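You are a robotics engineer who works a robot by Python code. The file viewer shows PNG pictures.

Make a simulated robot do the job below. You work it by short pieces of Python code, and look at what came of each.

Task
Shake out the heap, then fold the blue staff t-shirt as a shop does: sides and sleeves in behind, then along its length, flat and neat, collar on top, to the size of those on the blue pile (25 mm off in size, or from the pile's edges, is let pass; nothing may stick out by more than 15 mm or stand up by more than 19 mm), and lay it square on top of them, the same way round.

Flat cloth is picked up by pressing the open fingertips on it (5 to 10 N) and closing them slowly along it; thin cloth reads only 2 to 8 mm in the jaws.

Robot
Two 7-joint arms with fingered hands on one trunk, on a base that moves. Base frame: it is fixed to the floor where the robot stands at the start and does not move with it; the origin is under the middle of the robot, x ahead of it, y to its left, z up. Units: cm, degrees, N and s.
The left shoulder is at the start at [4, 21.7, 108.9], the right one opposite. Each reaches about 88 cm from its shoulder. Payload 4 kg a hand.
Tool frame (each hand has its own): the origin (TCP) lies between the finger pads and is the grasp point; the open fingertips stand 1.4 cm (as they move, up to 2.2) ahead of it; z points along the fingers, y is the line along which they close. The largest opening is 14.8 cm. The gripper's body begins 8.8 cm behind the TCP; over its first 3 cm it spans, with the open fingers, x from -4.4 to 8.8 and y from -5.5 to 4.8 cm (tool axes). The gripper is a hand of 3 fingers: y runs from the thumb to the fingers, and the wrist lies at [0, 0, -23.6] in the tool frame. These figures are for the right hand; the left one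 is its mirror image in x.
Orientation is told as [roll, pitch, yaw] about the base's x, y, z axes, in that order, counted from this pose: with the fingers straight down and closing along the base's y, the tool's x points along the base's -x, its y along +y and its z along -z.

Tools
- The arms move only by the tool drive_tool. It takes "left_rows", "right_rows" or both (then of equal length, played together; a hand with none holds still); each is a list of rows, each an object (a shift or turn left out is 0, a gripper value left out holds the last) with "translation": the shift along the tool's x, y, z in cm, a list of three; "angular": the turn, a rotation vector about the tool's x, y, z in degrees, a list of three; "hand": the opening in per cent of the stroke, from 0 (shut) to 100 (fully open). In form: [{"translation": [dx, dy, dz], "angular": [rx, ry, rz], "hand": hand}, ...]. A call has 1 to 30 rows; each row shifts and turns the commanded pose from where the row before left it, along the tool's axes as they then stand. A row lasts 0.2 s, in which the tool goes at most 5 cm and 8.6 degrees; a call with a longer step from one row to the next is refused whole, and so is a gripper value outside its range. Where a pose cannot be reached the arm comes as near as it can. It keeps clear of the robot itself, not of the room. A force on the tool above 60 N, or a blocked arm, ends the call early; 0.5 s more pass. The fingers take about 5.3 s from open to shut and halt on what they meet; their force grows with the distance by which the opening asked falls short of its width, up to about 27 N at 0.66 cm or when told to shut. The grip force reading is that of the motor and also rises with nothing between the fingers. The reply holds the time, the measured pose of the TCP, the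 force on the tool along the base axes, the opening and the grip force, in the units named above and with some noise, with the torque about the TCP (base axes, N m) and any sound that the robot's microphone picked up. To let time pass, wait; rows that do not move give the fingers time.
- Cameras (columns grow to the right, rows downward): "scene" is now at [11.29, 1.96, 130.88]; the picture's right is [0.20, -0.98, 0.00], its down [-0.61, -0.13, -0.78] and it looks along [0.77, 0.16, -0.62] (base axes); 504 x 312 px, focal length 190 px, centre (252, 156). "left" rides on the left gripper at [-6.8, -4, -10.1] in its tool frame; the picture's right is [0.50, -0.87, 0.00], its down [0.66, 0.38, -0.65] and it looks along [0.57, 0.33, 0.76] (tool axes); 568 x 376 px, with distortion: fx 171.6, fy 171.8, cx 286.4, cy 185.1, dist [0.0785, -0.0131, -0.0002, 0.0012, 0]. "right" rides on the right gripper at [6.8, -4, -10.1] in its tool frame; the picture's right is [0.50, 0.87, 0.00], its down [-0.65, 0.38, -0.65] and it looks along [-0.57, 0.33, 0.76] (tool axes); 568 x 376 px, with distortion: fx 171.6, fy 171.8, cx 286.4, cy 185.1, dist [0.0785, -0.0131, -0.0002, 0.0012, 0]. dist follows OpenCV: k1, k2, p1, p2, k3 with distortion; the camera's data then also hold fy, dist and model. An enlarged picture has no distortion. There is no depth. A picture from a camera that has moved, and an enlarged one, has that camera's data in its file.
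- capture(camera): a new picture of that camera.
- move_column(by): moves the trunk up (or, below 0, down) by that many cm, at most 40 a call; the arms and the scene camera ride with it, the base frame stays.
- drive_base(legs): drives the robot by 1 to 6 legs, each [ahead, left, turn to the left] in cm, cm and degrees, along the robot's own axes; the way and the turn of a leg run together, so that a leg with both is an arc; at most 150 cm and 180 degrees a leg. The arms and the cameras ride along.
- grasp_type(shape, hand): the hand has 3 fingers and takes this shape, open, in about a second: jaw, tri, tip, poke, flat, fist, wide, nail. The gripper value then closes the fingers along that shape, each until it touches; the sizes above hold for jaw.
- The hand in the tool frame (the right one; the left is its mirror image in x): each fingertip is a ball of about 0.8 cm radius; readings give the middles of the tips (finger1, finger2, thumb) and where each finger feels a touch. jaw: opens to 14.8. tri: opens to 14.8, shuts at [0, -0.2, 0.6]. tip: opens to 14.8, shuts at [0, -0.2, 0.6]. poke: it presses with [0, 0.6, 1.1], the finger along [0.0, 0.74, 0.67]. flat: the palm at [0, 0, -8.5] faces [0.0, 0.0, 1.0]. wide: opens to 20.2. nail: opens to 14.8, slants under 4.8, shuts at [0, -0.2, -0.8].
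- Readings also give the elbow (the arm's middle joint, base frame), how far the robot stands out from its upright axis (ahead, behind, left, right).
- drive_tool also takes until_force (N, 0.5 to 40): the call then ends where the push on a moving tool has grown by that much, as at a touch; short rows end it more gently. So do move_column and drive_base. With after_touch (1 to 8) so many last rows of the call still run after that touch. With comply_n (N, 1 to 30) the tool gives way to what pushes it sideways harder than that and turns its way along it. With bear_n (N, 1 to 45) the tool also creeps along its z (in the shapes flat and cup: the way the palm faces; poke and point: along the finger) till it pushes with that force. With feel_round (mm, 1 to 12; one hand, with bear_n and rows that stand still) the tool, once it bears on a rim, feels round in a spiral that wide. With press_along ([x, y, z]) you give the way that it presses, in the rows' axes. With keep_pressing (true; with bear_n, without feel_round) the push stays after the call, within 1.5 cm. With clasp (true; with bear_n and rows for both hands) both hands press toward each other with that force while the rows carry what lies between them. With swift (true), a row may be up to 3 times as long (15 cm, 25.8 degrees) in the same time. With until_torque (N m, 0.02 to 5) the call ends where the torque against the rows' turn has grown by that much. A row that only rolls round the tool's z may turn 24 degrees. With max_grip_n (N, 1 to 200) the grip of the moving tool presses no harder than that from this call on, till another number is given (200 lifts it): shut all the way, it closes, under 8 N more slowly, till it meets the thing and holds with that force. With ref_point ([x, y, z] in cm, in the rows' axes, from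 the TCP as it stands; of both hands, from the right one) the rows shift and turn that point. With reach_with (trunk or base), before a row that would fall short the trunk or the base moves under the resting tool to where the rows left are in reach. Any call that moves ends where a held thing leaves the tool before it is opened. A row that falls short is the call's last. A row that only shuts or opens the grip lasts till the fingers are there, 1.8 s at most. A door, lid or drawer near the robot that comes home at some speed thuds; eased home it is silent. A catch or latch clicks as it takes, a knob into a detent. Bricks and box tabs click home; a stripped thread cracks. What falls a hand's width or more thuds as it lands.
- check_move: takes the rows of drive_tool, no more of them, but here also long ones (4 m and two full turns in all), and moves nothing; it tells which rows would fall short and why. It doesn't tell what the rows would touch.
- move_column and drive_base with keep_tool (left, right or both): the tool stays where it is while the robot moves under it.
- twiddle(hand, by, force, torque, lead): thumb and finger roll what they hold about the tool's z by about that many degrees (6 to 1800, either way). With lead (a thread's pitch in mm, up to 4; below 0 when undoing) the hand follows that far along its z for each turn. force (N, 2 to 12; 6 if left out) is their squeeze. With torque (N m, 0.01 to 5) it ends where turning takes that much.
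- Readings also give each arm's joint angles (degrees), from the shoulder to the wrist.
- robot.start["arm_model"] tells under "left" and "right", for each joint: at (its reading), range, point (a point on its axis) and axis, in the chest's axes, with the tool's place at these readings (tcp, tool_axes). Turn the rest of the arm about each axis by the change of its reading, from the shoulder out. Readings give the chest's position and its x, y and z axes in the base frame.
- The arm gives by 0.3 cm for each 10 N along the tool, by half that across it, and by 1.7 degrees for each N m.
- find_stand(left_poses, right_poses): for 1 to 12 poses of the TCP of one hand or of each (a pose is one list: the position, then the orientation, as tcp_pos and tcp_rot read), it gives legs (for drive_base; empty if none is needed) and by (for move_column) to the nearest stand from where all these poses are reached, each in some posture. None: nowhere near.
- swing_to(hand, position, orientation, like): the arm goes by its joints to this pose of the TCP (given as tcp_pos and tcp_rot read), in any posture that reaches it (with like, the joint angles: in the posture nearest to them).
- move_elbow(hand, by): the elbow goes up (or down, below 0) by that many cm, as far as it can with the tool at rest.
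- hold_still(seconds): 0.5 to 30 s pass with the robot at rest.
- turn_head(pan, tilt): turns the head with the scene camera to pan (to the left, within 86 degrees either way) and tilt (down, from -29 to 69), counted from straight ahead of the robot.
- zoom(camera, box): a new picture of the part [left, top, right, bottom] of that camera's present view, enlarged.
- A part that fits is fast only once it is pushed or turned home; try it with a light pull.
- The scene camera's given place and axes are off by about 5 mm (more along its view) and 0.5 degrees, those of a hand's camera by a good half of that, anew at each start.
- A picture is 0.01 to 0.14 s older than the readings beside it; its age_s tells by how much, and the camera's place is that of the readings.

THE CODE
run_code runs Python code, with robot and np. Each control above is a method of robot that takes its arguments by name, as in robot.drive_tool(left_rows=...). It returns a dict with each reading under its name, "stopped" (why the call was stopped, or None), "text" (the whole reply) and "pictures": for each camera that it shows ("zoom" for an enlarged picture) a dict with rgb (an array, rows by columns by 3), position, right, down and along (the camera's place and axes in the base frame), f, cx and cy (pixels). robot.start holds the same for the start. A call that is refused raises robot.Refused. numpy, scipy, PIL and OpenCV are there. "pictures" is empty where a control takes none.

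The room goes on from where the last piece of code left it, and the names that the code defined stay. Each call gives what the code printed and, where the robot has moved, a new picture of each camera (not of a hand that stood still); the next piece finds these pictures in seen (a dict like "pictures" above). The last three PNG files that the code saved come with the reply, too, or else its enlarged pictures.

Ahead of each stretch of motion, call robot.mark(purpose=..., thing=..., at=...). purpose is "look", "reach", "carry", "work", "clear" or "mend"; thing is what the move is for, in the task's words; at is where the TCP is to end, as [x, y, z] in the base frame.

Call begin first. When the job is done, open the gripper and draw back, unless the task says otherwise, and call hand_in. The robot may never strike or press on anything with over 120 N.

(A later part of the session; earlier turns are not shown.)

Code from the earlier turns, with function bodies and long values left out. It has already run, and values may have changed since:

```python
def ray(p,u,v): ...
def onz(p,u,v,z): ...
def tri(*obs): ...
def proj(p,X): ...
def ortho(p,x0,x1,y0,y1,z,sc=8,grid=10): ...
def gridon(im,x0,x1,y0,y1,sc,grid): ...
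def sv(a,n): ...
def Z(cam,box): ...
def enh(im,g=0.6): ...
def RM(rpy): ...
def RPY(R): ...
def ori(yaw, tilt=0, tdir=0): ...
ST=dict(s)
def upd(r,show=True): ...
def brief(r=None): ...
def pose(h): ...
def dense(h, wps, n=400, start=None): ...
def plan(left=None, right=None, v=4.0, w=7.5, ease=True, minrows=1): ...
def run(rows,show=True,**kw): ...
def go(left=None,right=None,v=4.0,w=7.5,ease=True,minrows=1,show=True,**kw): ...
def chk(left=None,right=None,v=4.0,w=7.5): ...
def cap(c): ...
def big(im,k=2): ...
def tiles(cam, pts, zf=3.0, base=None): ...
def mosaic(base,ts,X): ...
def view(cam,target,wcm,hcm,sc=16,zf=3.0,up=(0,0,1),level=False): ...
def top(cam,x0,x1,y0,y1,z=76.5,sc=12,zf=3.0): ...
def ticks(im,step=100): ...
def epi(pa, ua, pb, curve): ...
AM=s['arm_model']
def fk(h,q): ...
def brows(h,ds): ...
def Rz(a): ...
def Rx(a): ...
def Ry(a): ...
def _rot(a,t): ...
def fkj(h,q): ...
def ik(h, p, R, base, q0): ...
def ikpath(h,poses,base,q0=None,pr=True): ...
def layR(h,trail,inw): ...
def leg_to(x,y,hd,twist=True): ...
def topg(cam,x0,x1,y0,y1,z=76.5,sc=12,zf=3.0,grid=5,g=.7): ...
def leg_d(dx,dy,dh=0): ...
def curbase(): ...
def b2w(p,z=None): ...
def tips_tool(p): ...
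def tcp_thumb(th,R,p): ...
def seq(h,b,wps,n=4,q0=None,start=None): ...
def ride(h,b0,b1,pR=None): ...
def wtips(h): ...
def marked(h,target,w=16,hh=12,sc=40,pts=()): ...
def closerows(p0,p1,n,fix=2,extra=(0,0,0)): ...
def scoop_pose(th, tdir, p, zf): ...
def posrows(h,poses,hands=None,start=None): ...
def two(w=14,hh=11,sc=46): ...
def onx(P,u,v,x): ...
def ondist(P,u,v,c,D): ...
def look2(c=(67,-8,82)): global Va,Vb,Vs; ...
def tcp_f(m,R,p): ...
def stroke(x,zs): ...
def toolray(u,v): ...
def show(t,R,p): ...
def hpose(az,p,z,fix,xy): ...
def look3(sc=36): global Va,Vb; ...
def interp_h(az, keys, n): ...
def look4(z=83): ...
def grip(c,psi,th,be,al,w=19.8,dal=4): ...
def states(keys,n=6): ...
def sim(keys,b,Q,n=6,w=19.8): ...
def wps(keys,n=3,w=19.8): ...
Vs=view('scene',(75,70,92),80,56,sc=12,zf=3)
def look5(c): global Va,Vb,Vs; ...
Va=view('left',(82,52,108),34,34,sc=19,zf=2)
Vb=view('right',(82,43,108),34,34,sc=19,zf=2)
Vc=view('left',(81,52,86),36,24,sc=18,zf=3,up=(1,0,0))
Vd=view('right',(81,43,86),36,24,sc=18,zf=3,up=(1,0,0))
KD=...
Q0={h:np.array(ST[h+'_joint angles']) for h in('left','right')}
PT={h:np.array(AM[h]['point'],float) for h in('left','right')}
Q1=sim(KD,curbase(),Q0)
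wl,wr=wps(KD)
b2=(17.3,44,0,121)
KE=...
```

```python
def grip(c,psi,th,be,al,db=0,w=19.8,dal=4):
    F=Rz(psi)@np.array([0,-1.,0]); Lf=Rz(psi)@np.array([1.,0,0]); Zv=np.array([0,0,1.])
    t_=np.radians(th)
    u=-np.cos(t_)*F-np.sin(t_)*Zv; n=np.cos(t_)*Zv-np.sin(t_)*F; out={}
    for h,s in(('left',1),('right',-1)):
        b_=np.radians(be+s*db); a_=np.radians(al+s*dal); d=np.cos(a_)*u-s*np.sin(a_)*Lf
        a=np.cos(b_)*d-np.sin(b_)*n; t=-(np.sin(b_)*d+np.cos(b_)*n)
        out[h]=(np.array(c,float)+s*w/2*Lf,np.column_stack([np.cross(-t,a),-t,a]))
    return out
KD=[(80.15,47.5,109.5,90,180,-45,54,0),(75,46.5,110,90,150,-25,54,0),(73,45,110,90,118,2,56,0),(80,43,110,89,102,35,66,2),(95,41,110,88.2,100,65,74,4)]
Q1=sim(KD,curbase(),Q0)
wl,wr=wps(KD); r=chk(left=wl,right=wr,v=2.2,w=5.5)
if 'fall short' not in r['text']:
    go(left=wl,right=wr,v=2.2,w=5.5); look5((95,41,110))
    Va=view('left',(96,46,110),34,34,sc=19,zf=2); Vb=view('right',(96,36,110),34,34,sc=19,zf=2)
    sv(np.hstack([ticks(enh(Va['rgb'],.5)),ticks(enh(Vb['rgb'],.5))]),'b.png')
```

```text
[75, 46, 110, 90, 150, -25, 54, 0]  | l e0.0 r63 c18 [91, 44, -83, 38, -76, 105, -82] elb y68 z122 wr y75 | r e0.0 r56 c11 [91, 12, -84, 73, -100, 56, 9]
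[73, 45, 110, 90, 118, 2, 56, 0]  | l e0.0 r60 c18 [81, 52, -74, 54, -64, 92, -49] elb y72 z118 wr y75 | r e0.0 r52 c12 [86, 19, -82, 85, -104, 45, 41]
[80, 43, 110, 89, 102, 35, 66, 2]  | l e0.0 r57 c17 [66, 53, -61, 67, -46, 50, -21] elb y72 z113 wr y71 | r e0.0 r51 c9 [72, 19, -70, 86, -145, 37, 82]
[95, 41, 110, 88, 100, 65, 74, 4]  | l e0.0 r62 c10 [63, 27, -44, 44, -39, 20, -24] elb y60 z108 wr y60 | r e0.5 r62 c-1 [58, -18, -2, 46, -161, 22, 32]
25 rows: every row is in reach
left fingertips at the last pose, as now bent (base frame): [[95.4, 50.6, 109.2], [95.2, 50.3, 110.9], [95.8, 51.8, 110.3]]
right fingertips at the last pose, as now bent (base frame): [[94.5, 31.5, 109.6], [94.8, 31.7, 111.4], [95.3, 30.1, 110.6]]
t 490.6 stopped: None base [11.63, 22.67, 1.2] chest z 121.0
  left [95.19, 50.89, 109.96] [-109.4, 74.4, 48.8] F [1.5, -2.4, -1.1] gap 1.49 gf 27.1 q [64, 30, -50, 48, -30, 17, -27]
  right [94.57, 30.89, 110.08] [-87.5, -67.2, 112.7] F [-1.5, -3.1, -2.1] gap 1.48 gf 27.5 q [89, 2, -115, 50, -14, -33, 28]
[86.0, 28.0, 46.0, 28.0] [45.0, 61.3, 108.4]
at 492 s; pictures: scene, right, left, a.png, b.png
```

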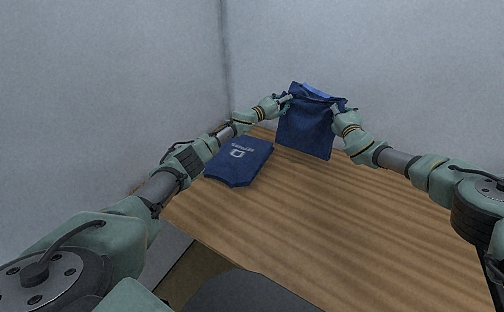

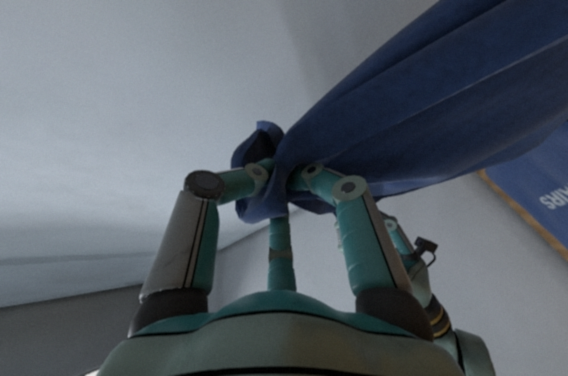

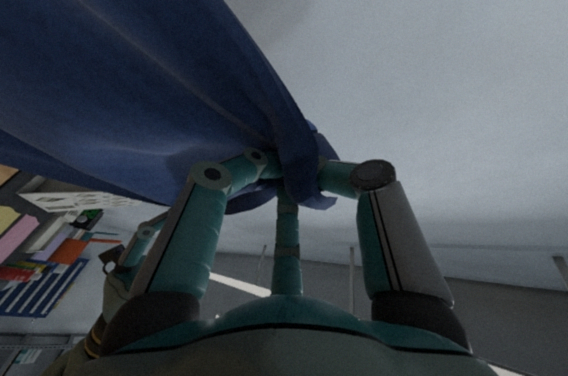

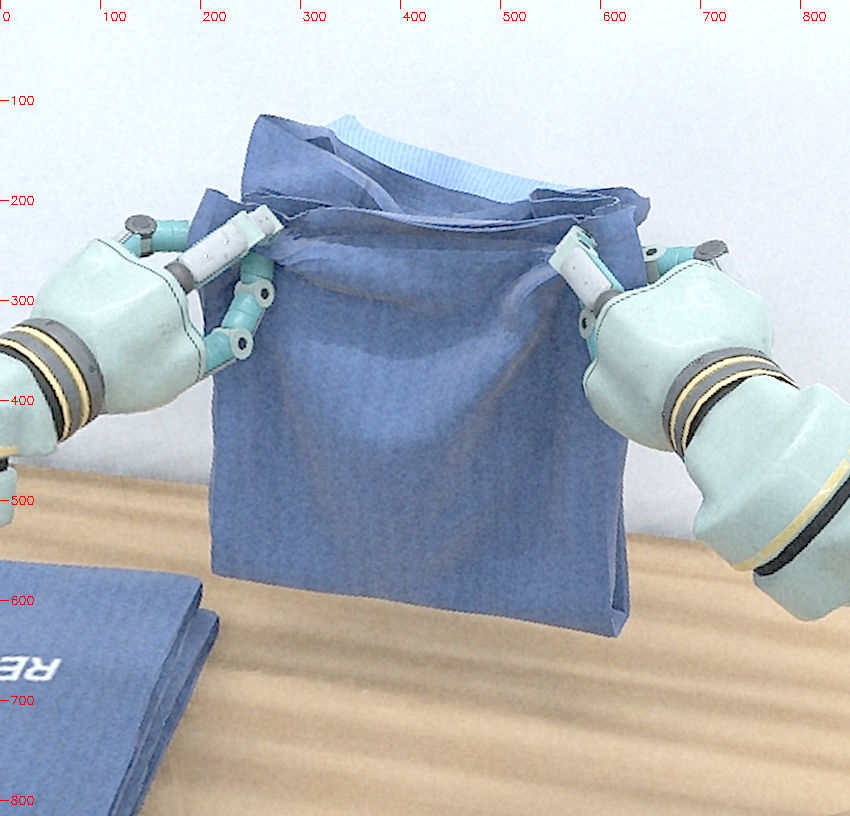

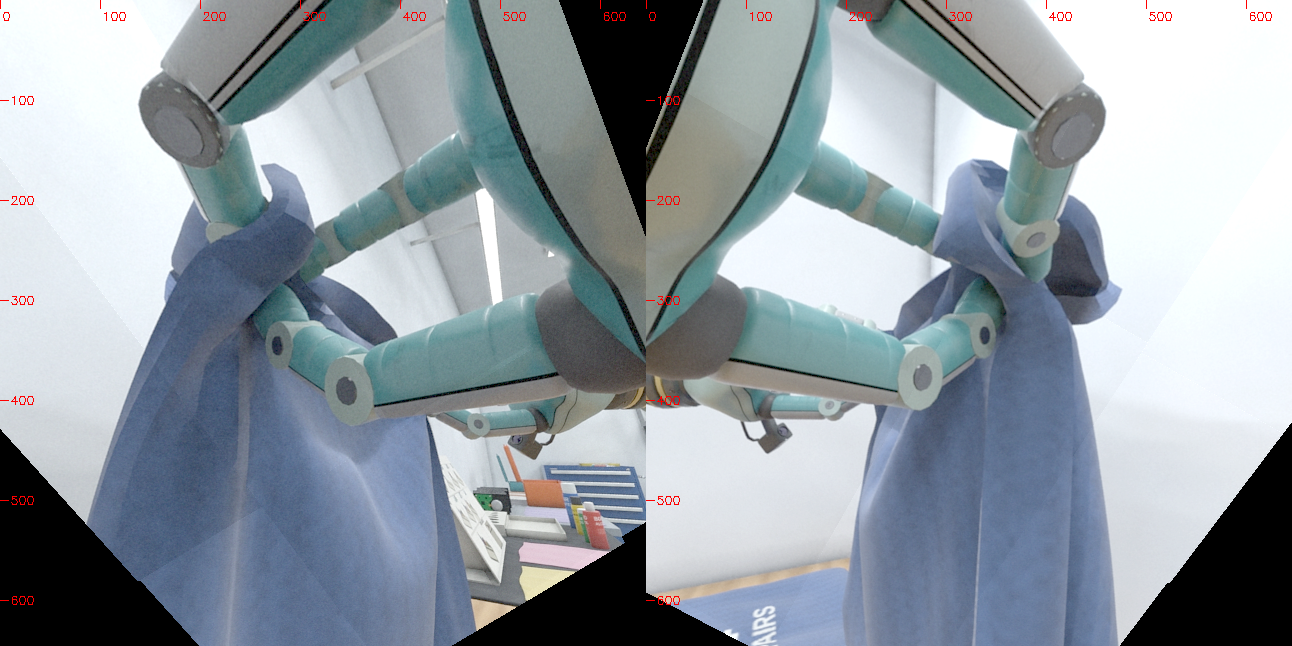

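```python
for z in(86,87,88): print(z,[onz(Vs,*uv,z).round(1).tolist() for uv in((212,574),(613,636),(628,612),(410,606))])
for x in(93,95,97): print(x,[onx(Vs,*uv,x).round(1).tolist() for uv in((212,574),(613,636),(410,606))])
Vc=view('left',(95,45,90),44,26,sc=14,zf=2); Vd=view('right',(95,37,90),44,26,sc=14,zf=2)
sv(np.hstack([ticks(enh(Vc['rgb'],.5)),ticks(enh(Vd['rgb'],.5))]),'b.png'); print(Vc['position'],Vd['position'],ST['right_elbow'])
```

```text
86 [[95.0, 55.1, 86.0], [93.5, 29.0, 86.0], [96.0, 28.2, 86.0], [94.1, 41.8, 86.0]]
87 [[93.7, 54.6, 87.0], [92.2, 28.9, 87.0], [94.7, 28.2, 87.0], [92.8, 41.5, 87.0]]
88 [[92.5, 54.1, 88.0], [90.9, 28.9, 88.0], [93.4, 28.2, 88.0], [91.5, 41.3, 88.0]]
93 [[93.0, 54.4, 87.6], [93.0, 29.0, 86.4], [93.0, 41.6, 86.9]]
95 [[95.0, 55.1, 86.0], [95.0, 29.0, 84.8], [95.0, 42.0, 85.3]]
97 [[97.0, 55.9, 84.5], [97.0, 29.1, 83.2], [97.0, 42.4, 83.7]]
[ 88.47  59.83 103.45] [ 87.94  20.88 105.43] [52.3, 3.4, 119.3]
at 492 s; pictures: b.png
```

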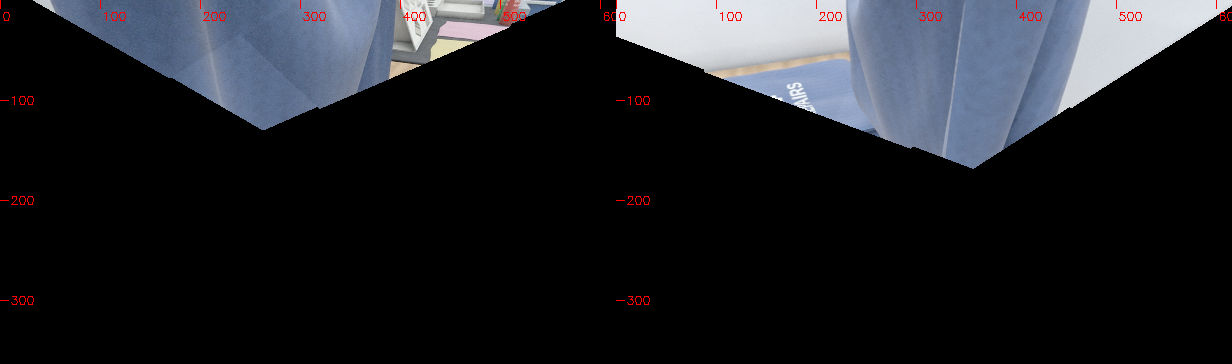

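```python
upd(robot.move_column(by=-12,keep_tool='both'))
KF=[(94.9,40.9,110,88.2,100,65,74,4),(97.8,39.7,109.5,88.2,100,66,74,3)]
wl,wr=wps(KF,n=1); r=chk(left=wl,right=wr,v=1.2)
if 'fall short' not in r['text']:
    go(left=wl,right=wr,v=1.2); print(ST['stands out'],ST['left_elbow'],ST['right_elbow'])
    bx,by,bh,_=curbase(); e=Rz(6-bh)@(np.array(ST['left_elbow'])-[bx,by,0])+[16.2,47,0]; print('elbow at goal',e.round(1))
    for h in('left','right'): print((Rz(6-bh)@(pose(h)[0]-[bx,by,0])+[16.2,47,0]).round(1))
```

```text
t 494.1 stopped: None base [11.63, 22.67, 1.2] chest z 109.05
  left [95.15, 50.99, 110.0] [-109.5, 74.4, 48.7] F [1.5, -2.4, -0.7] gap 1.49 gf 26.9 q [83, 37, -74, 56, -21, 8, -9]
  right [94.55, 30.95, 110.19] [-87.5, -67.3, 112.7] F [-2.2, -3.3, -2.0] gap 1.48 gf 27.1 q [105, 2, -122, 54, 4, -29, 22]
5 rows: every row is in reach
left fingertips at the last pose, as now bent (base frame): [[98.4, 49.3, 108.6], [98.2, 48.8, 110.3], [98.8, 50.4, 109.8]]
right fingertips at the last pose, as now bent (base frame): [[97.5, 30.3, 108.9], [97.7, 30.5, 110.6], [98.3, 28.9, 109.9]]
t 496.5 stopped: None base [11.63, 22.67, 1.2] chest z 109.06
  left [98.13, 49.6, 109.41] [-109.2, 74.5, 49.3] F [0.9, -1.6, -0.6] gap 1.49 gf 27.0 q [82, 29, -70, 42, -23, 14, -15]
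  right [97.55, 29.8, 109.46] [-90.1, -67.5, 113.8] F [-2.6, -2.9, -1.9] gap 1.48 gf 27.0 q [100, -2, -119, 40, -4, -21, 22]
[89.0, 28.0, 44.0, 28.0] [47.9, 60.2, 105.8] [51.9, 5.4, 113.8]
elbow at goal [ 49.2  87.4 105.8]
[100.1  81.1 109.4]
[101.2  61.3 109.5]
at 497 s; pictures: scene, right, left
```

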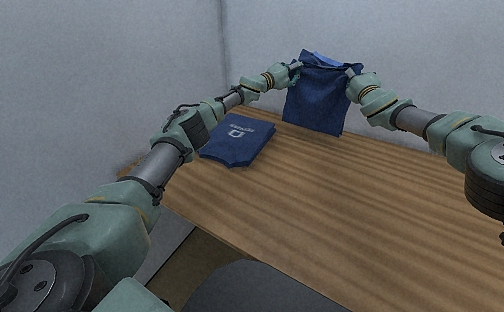

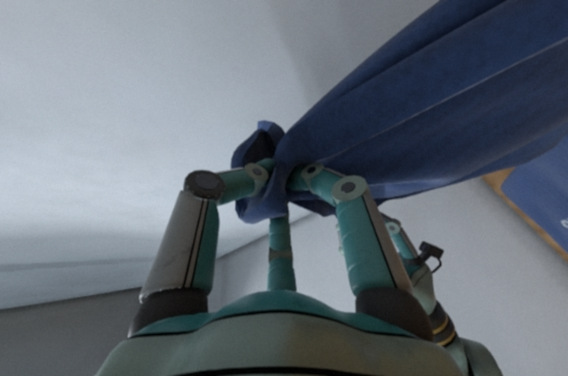

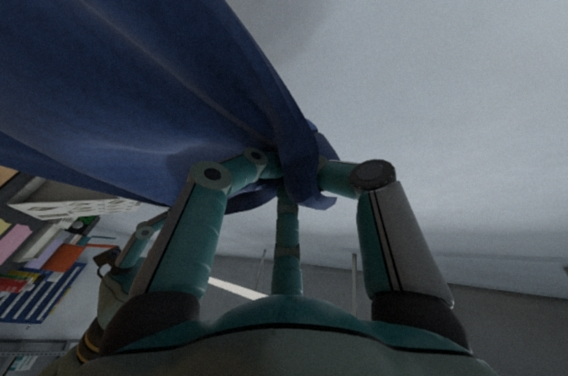

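```python
robot.mark(purpose='carry',thing='folded blue staff t-shirt',at=[100.5,81,105.5])
upd(robot.drive_base(legs=[leg_to(16.0,46.8,6)]))
upd(robot.turn_head(pan=12,tilt=34),False)
upd(robot.hold_still(seconds=1.0),False)
def look6(c=(95,71,92),w=52,hh=46,sc=19):
    global Vs
    Vs=view('scene',c,w,hh,sc=sc,zf=5); sv(ticks(enh(Vs['rgb'],.55)),'a.png'); print(ST['stands out'],ST['left_elbow'],ST['right_elbow'])
look6()
```

```text
t 500.0 stopped: None base [15.56, 47.24, 6.3] chest z 109.06
  left [99.84, 81.78, 109.44] [-109.2, 74.5, 54.3] F [1.5, -1.4, -1.1] gap 1.49 gf 27.3 q [82, 29, -70, 42, -23, 14, -14]
  right [100.99, 62.04, 109.44] [-90.3, -67.7, 118.9] F [-2.5, -3.4, -2.2] gap 1.48 gf 26.7 q [100, -2, -119, 40, -4, -21, 22]
[89.0, 28.0, 44.0, 28.0] [48.9, 88.0, 105.8] [57.6, 33.8, 113.7]
at 503 s; pictures: scene, right, left, a.png
```

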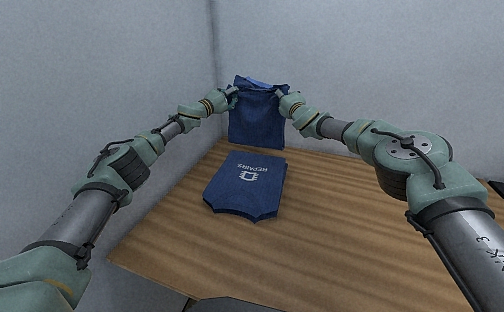

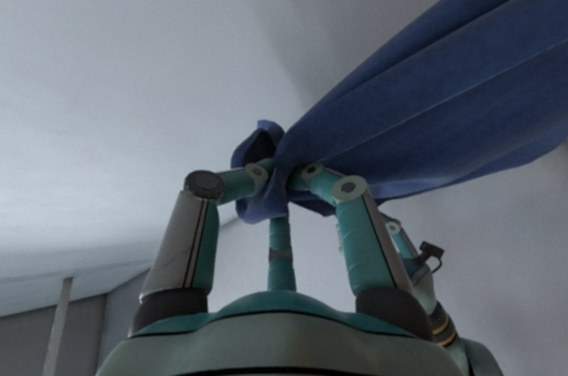

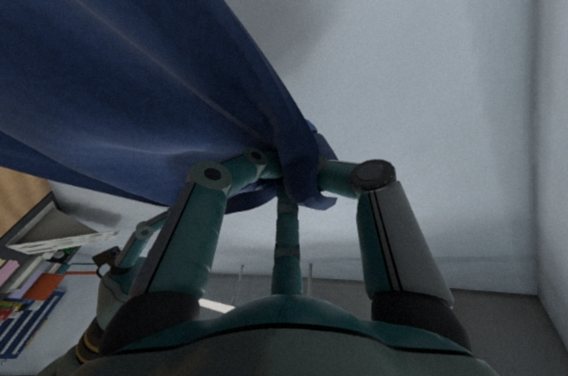

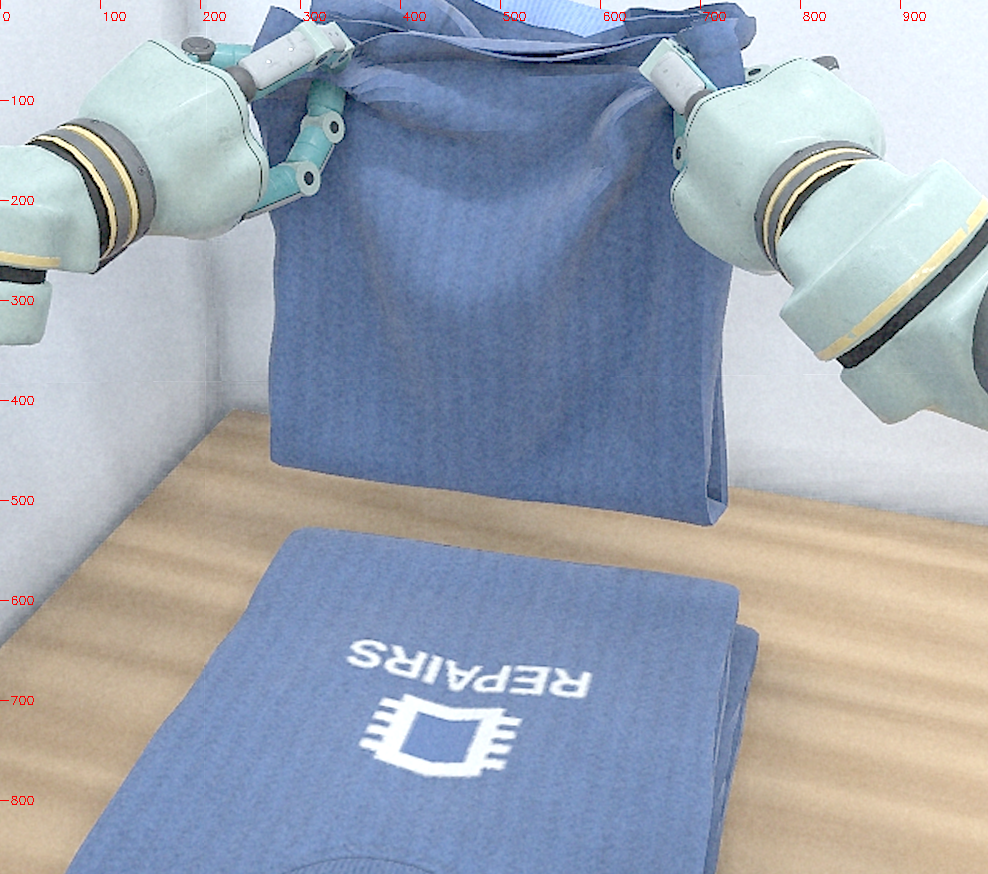

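```python
pr=pose('right')[0]; pl=pose('left')[0]
for dz in(-25,-24,-23,-22):
    print(dz,'R back',(onz(Vs,711,526,pr[2]+dz)-pr).round(1),'R front',(onz(Vs,727,503,pr[2]+dz)-pr).round(1),'L back',(onz(Vs,272,461,pl[2]+dz)-pl).round(1))
for z in(81.0,81.4): print(z,'pile far R',onz(Vs,738,588,z).round(1),'far L',onz(Vs,293,529,z).round(1),'far mid',onz(Vs,510,551,z).round(1))
sv(topg('scene',58,108,50,92,z=80.9,sc=16,zf=5,grid=2),'b.png')
```

```text
-25 R back [  0.5  -1.9 -25. ] R front [  3.3  -2.4 -25. ] L back [  1.3   5.2 -25. ]
-24 R back [ -1.   -2.1 -24. ] R front [  1.6  -2.6 -24. ] L back [ -0.2   4.4 -24. ]
-23 R back [ -2.6  -2.3 -23. ] R front [  0.   -2.8 -23. ] L back [ -1.8   3.7 -23. ]
-22 R back [ -4.2  -2.5 -22. ] R front [ -1.6  -3.  -22. ] L back [ -3.4   2.9 -22. ]
81.0 pile far R [100.8  58.2  81. ] far L [99.3 85.  81. ] far mid [100.8  71.7  81. ]
81.4 pile far R [100.3  58.1  81.4] far L [98.8 84.8 81.4] far mid [100.2  71.6  81.4]
at 503 s; pictures: b.png
```

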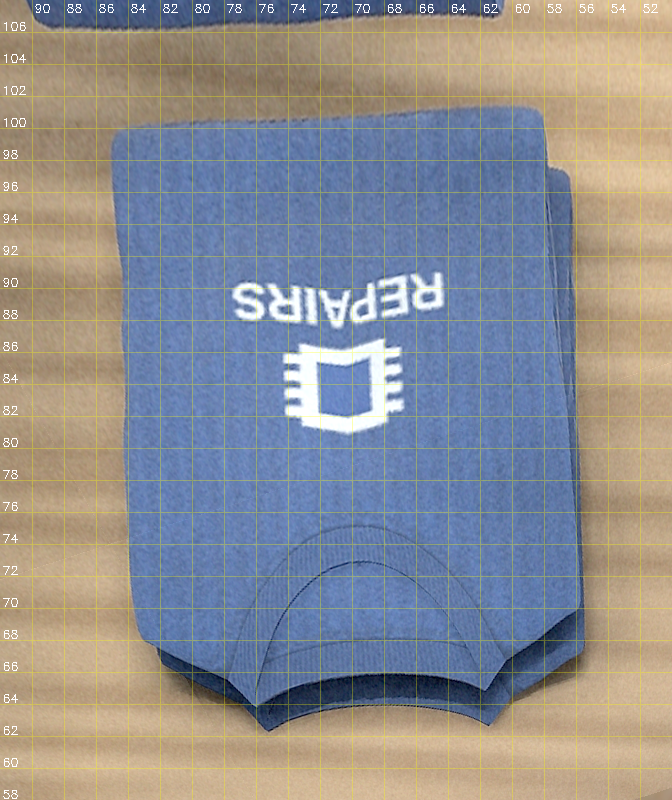

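```python
KG=[(100.4,71.9,109.44,93.3,100,66,74,3),(101.1,70.9,107.2,93.3,100,66,74,3),(101.1,70.9,105.0,93.3,100,66,74,3),(99.9,70.85,103.8,93.3,100,66,74,3),(97.2,70.75,102.6,93.4,102,66,74,3)]
wl,wr=wps(KG,n=1); r=chk(left=wl,right=wr,v=0.9)
if 'fall short' not in r['text']:
    go(left=wl,right=wr,v=0.9); look6((95,71,92))
```

```text
12 rows: every row is in reach
left fingertips at the last pose, as now bent (base frame): [[96.9, 80.4, 101.8], [96.7, 79.9, 103.4], [97.1, 81.5, 102.9]]
right fingertips at the last pose, as now bent (base frame): [[97.7, 61.3, 102.1], [97.9, 61.6, 103.7], [98.6, 60.1, 103.1]]
t 505.6 stopped: None base [15.56, 47.24, 6.3] chest z 108.97
  left [96.54, 80.63, 102.6] [-114.6, 73.2, 49.1] F [2.1, -2.3, -0.9] gap 1.49 gf 27.1 q [68, 32, -56, 57, -22, 7, -23]
  right [97.7, 60.81, 102.53] [-94.8, -67.0, 123.0] F [-1.6, -3.1, -1.6] gap 1.48 gf 27.2 q [93, 6, -113, 57, -10, -37, 24]
[86.0, 28.0, 47.0, 31.0] [45.9, 90.1, 98.5] [58.6, 29.2, 109.7]
at 506 s; pictures: scene, right, left, a.png
```

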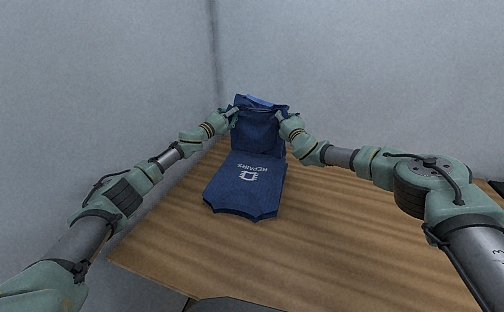

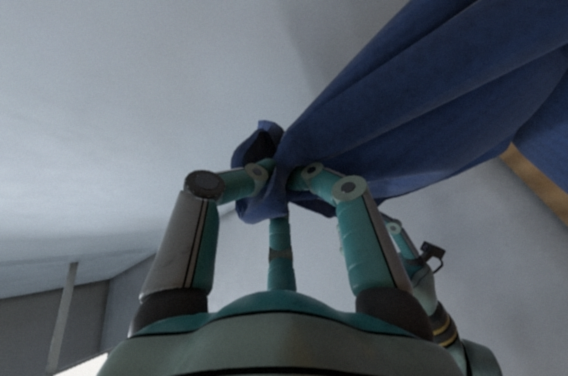

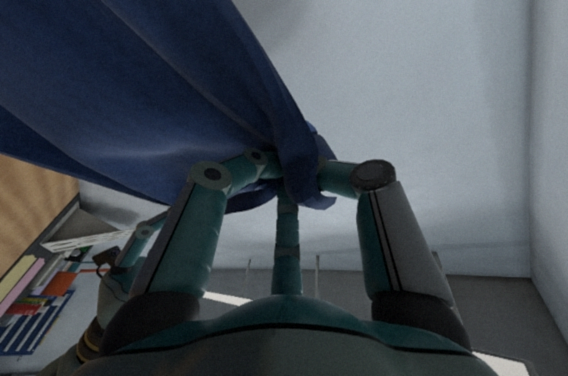

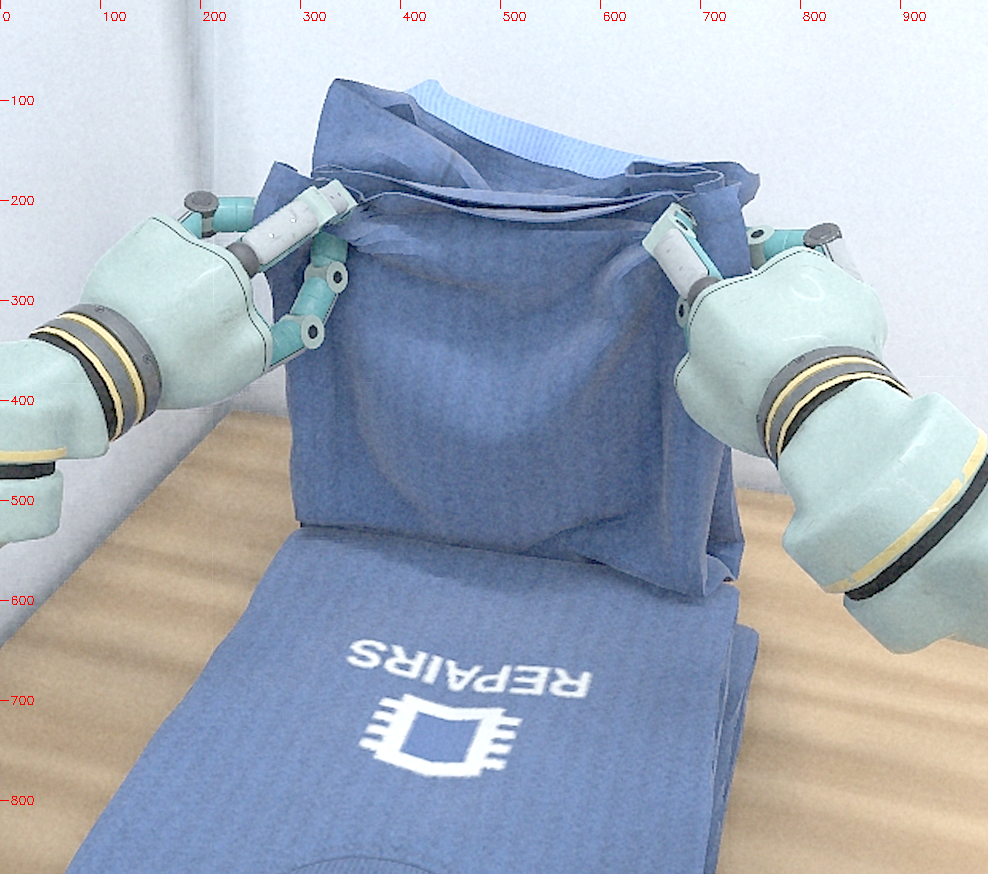

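```python
Vz=view('scene',(100,71.5,83),34,12,sc=32,zf=6); sv(ticks(enh(Vz['rgb'],.45)),'a.png')
Vc=view('left',(100,68,85),34,22,sc=18,zf=3); Vd=view('right',(100,75,85),34,22,sc=18,zf=3)
sv(np.hstack([ticks(enh(Vc['rgb'],.45)),ticks(enh(Vd['rgb'],.45))]),'b.png'); print(Vc['position'],Vd['position'])
```

```text
[89.25 88.81 95.83] [91.92 50.46 97.47]
at 506 s; pictures: a.png, b.png
```

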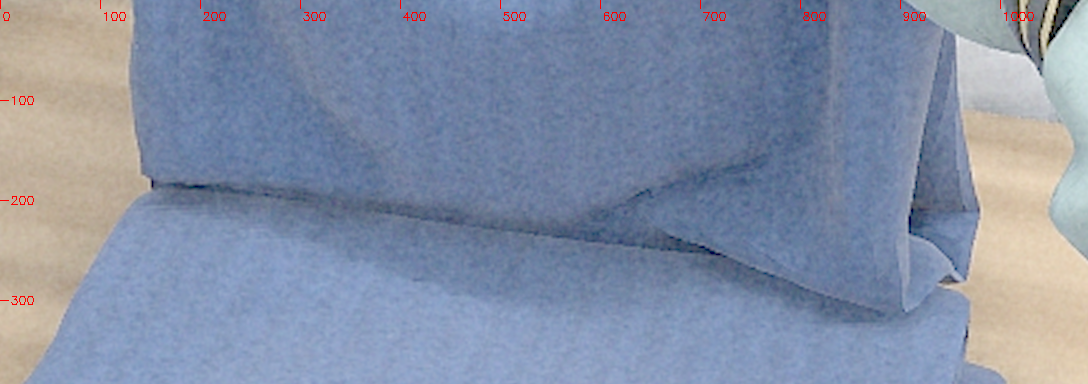

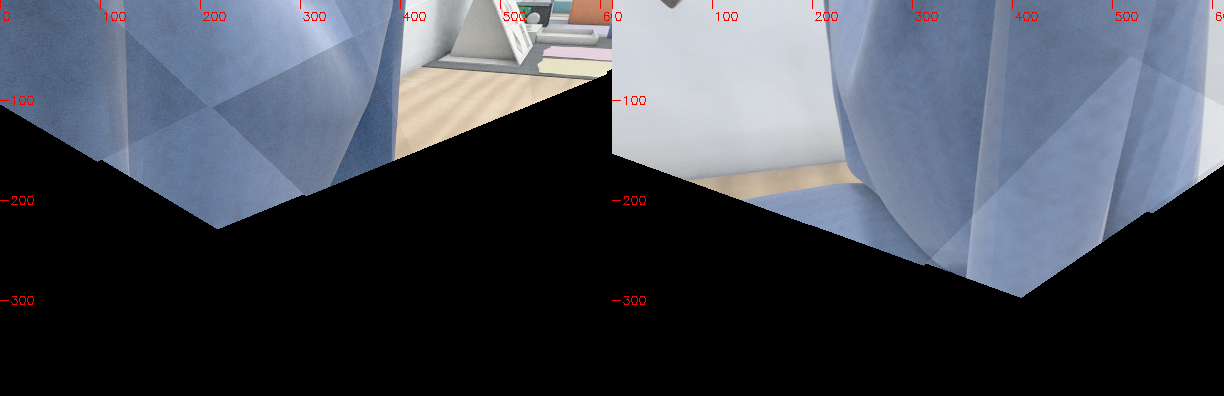

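```python
upd(robot.drive_base(legs=[leg_d(-6.3,-0.3,0)]))
look6((92,71,91))
Vz=view('scene',(100,71.5,83),34,12,sc=32,zf=6); sv(ticks(enh(Vz['rgb'],.45)),'b.png')
```

```text
t 508.4 stopped: None base [9.28, 47.23, 6.1] chest z 108.98
  left [90.14, 80.31, 102.63] [-114.7, 73.2, 48.9] F [1.1, -1.5, -0.9] gap 1.49 gf 26.2 q [68, 33, -56, 57, -22, 7, -23]
  right [91.34, 60.52, 102.59] [-94.9, -67.0, 123.1] F [-2.2, -3.1, -2.2] gap 1.48 gf 27.8 q [93, 6, -113, 58, -10, -37, 24]
[86.0, 28.0, 47.0, 31.0] [39.5, 89.9, 98.5] [52.2, 28.9, 109.7]
at 509 s; pictures: scene, right, left, a.png, b.png
```

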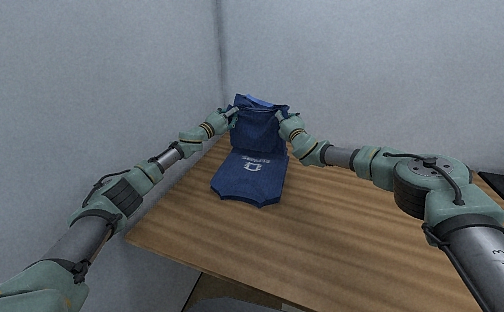

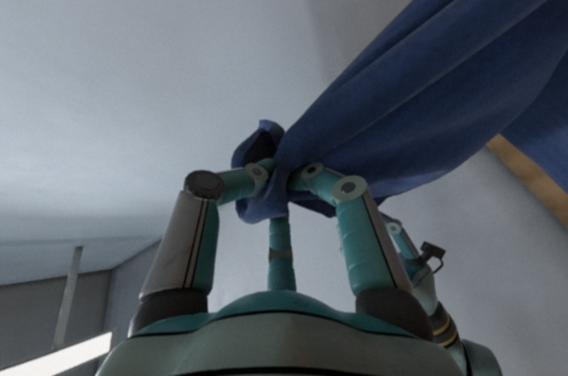

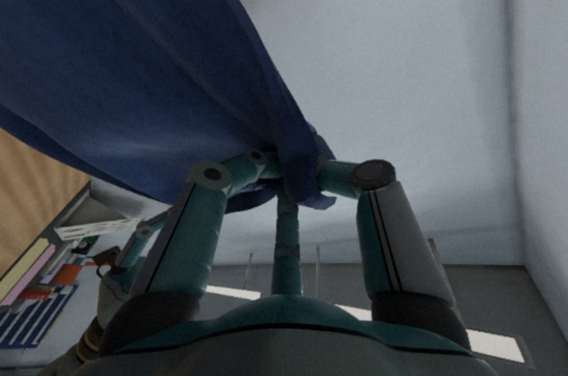

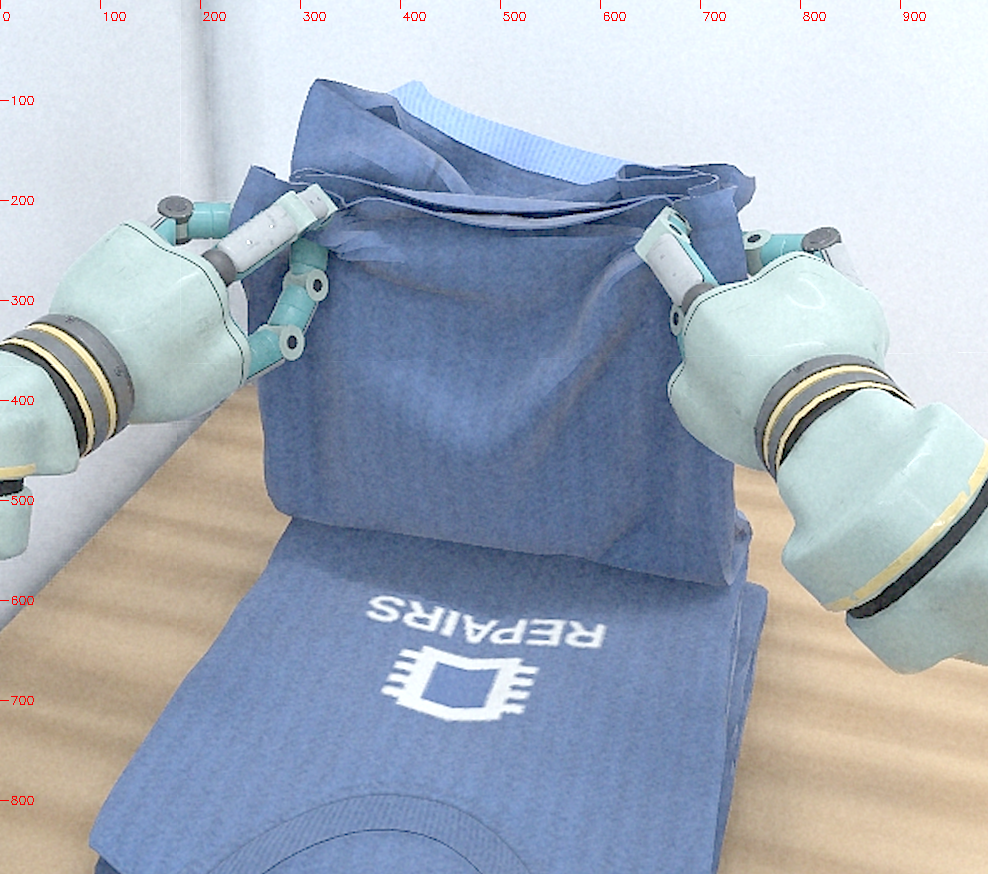

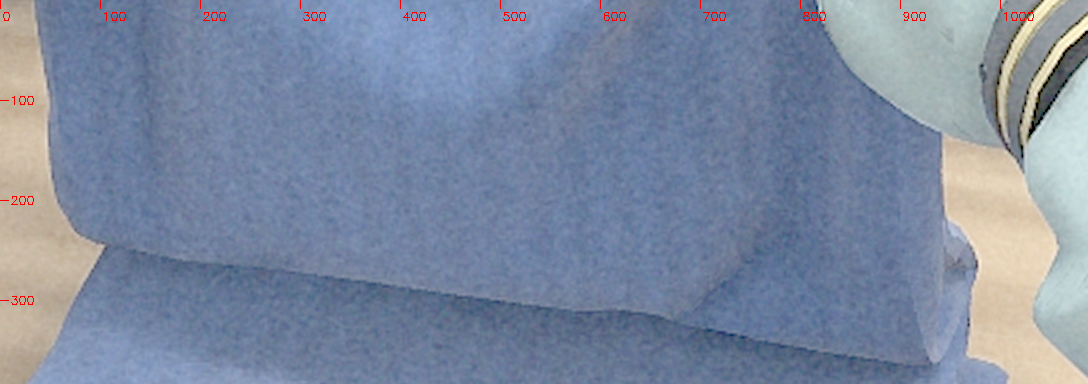

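```python
robot.mark(purpose='carry',thing='folded blue staff t-shirt',at=[79,79.8,91])
KH=[(90.75,70.4,102.6,93.4,102,66,74,3),(89.4,70.35,98.2,93.6,102,66,74,3)]
wl,wr=wps(KH,n=1); r=chk(left=wl,right=wr,v=1.2)
if 'fall short' not in r['text']:
    go(left=wl,right=wr,v=1.2); print(ST['left_elbow'])
    upd(robot.drive_base(legs=[leg_d(-6.8,-0.5,0)]))
    look6((88,71,90))
    Va=view('left',(84,76,98),34,34,sc=19,zf=2); Vb=view('right',(84,64,98),34,34,sc=19,zf=2)
    sv(np.hstack([ticks(enh(Va['rgb'],.5)),ticks(enh(Vb['rgb'],.5))]),'b.png')
```

```text
6 rows: every row is in reach
left fingertips at the last pose, as now bent (base frame): [[89.2, 80.0, 97.3], [88.9, 79.5, 99.0], [89.4, 81.2, 98.5]]
right fingertips at the last pose, as now bent (base frame): [[90.1, 61.0, 97.6], [90.2, 61.2, 99.3], [91.0, 59.7, 98.6]]
t 511.0 stopped: None base [9.27, 47.23, 6.1] chest z 108.98
  left [88.84, 80.19, 98.13] [-114.6, 73.2, 49.1] F [1.2, -2.0, -0.2] gap 1.49 gf 27.5 q [60, 32, -49, 59, -24, 8, -29]
  right [90.09, 60.47, 98.17] [-94.9, -67.0, 123.1] F [-2.2, -3.9, -2.1] gap 1.48 gf 26.9 q [88, 7, -111, 60, -14, -41, 26]
[38.2, 89.4, 94.7]
t 513.1 stopped: None base [2.47, 47.09, 6.1] chest z 108.98
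  left [81.77, 79.86, 98.16] [-114.8, 73.2, 49.0] F [1.2, -2.1, -1.3] gap 1.49 gf 27.4 q [60, 32, -49, 59, -24, 9, -29]
  right [83.09, 60.12, 98.18] [-94.9, -66.7, 123.3] F [-2.4, -4.6, -2.8] gap 1.48 gf 27.6 q [88, 7, -111, 59, -14, -41, 26]
[84.0, 28.0, 47.0, 31.0] [31.1, 88.9, 94.7] [45.2, 27.9, 106.5]
at 513 s; pictures: scene, right, left, a.png, b.png
```

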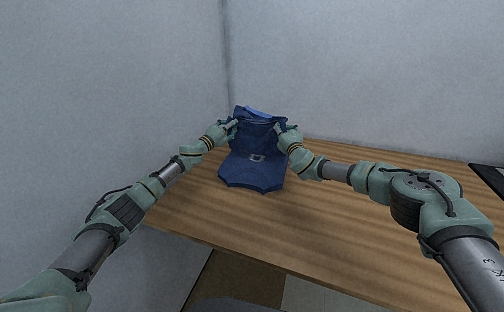

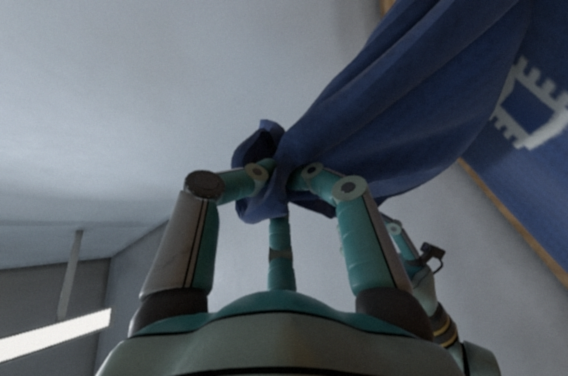

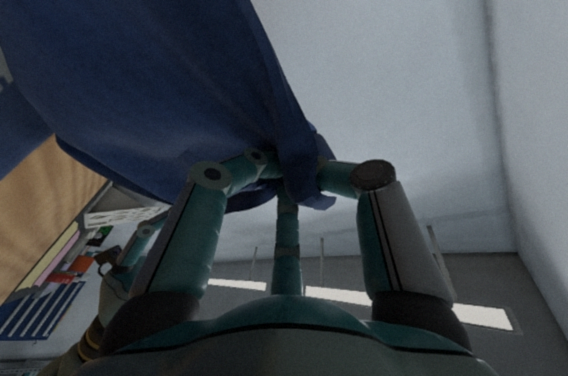

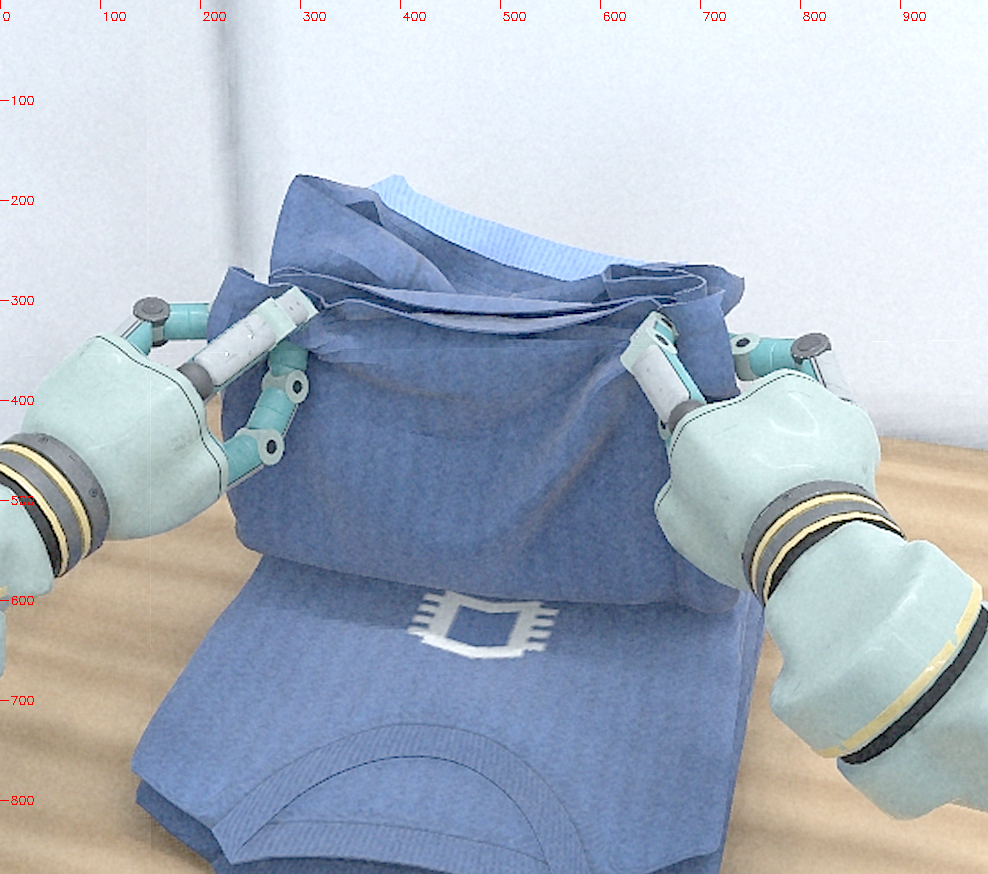

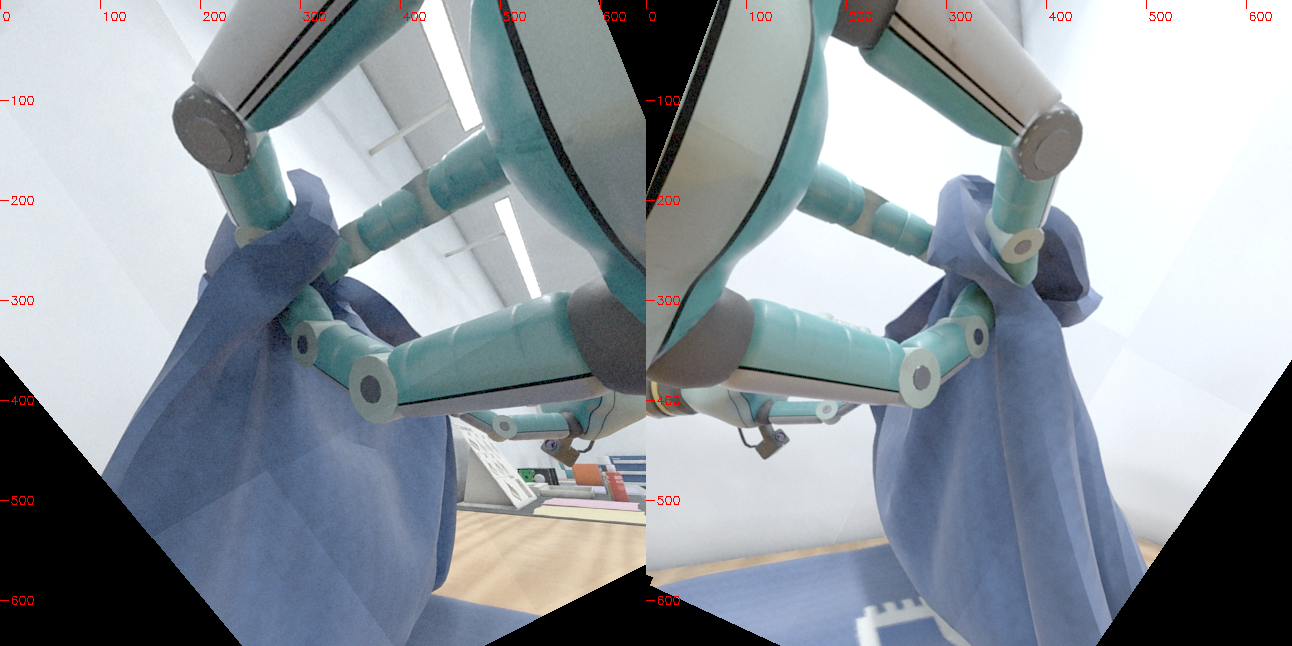

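```python
def ony(P,u,v,y):
    o,d=ray(P,u,v); return o+d*(y-o[1])/d[1]
print(Va['position'],Vb['position'])
for y in(83,84.5): print('L',y,[ony(Va,*uv,y).round(1).tolist() for uv in((200,305),(150,395),(103,472))])
for y in(57,58.5): print('R',y,[ony(Vb,uv[0]-646,uv[1],y).round(1).tolist() for uv in((1085,400),(1110,480),(1147,572),(1045,640))])
print([onz(Vs,*uv,81.2).round(1).tolist() for uv in((262,555),(480,598),(720,612))])
Vc=view('left',(92,82,86),36,26,sc=17,zf=2); Vd=view('right',(92,60,86),36,26,sc=17,zf=2)
sv(np.hstack([ticks(enh(Vc['rgb'],.45)),ticks(enh(Vd['rgb'],.45))]),'b.png')
Vz=view('scene',(95,58,83),22,16,sc=40,zf=6); sv(ticks(enh(Vz['rgb'],.45)),'a.png')
```

```text
[74.56 88.06 91.32] [77.41 49.74 93.06]
L 83 [[83.9, 83.0, 96.2], [86.2, 83.0, 93.4], [88.6, 83.0, 91.0]]
L 84.5 [[81.1, 84.5, 94.8], [82.7, 84.5, 92.8], [84.4, 84.5, 91.1]]
R 57 [[84.6, 57.0, 93.7], [85.2, 57.0, 91.5], [86.2, 57.0, 89.1], [82.6, 57.0, 88.4]]
R 58.5 [[86.1, 58.5, 93.8], [86.8, 58.5, 91.1], [88.0, 58.5, 88.3], [83.7, 58.5, 87.4]]
[[86.6, 84.2, 81.2], [85.8, 71.2, 81.2], [88.1, 58.5, 81.2]]
at 513 s; pictures: b.png, a.png
```

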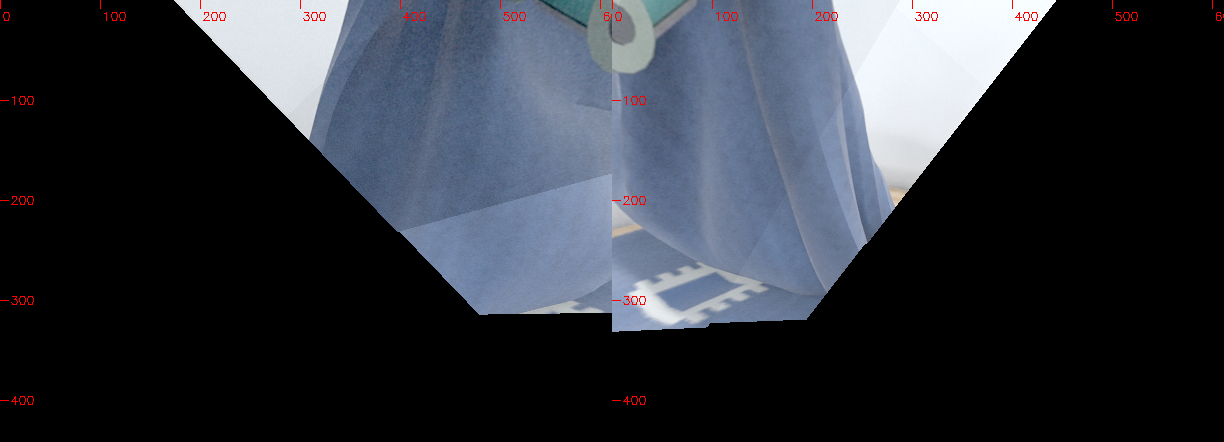

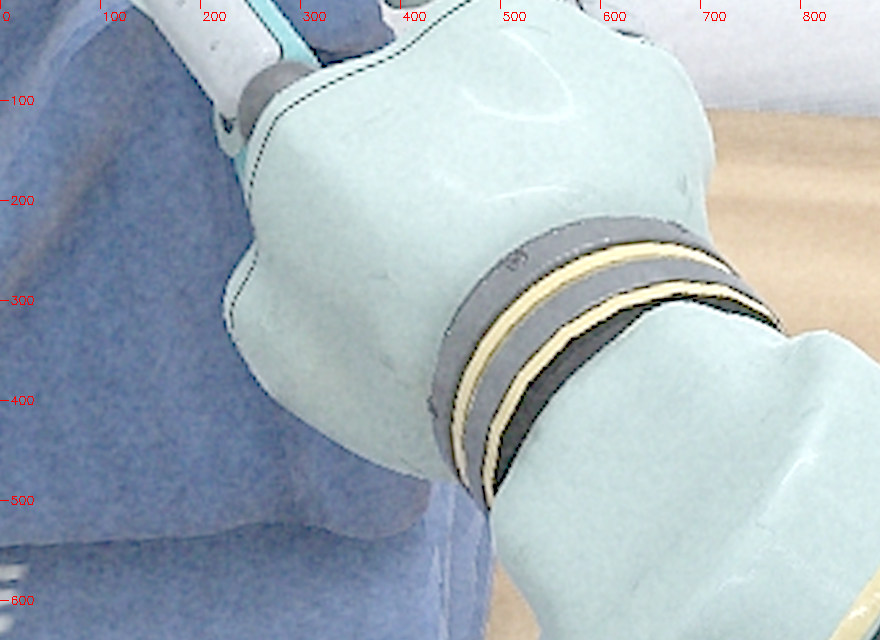

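```python
KI=[(82.43,70.0,98.17,93.7,102,66,74,3),(83.2,70.05,95.2,93.7,84,66,74,3)]
wl,wr=wps(KI,n=2); r=chk(left=wl,right=wr,v=1.0,w=4)
def lookfold():
    global Vc,Vd
    Vc=view('left',(93,84,84),34,22,sc=19,zf=3); Vd=view('right',(94,58,84),34,22,sc=19,zf=3)
    sv(np.hstack([ticks(enh(Vc['rgb'],.45)),ticks(enh(Vd['rgb'],.45))]),'b.png'); print(Vc['position'],Vd['position'])
if 'fall short' not in r['text']:
    go(left=wl,right=wr,v=1.0,w=4); look6((88,71,90)); lookfold()
```

```text
7 rows: every row is in reach
left fingertips at the last pose, as now bent (base frame): [[82.7, 79.7, 94.3], [82.9, 79.2, 95.9], [83.2, 80.8, 95.3]]
right fingertips at the last pose, as now bent (base frame): [[83.7, 60.6, 94.7], [84.3, 60.9, 96.3], [84.8, 59.4, 95.4]]
t 515.4 stopped: None base [2.47, 47.09, 6.1] chest z 108.98
  left [82.55, 79.93, 95.2] [-41.8, 76.6, 120.2] F [1.2, -1.9, -0.3] gap 1.49 gf 27.1 q [82, 37, -92, 58, -9, 2, -3]
  right [83.88, 60.13, 95.24] [-46.0, -69.3, 77.8] F [-2.5, -2.7, -2.3] gap 1.48 gf 27.3 q [95, 4, -121, 56, 12, -26, 16]
[85.0, 28.0, 48.0, 30.0] [32.7, 91.2, 104.5] [45.1, 29.7, 110.7]
[73.53 87.96 90.88] [76.94 49.65 92.32]
at 522 s; pictures: scene, right, left, a.png, b.png
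```

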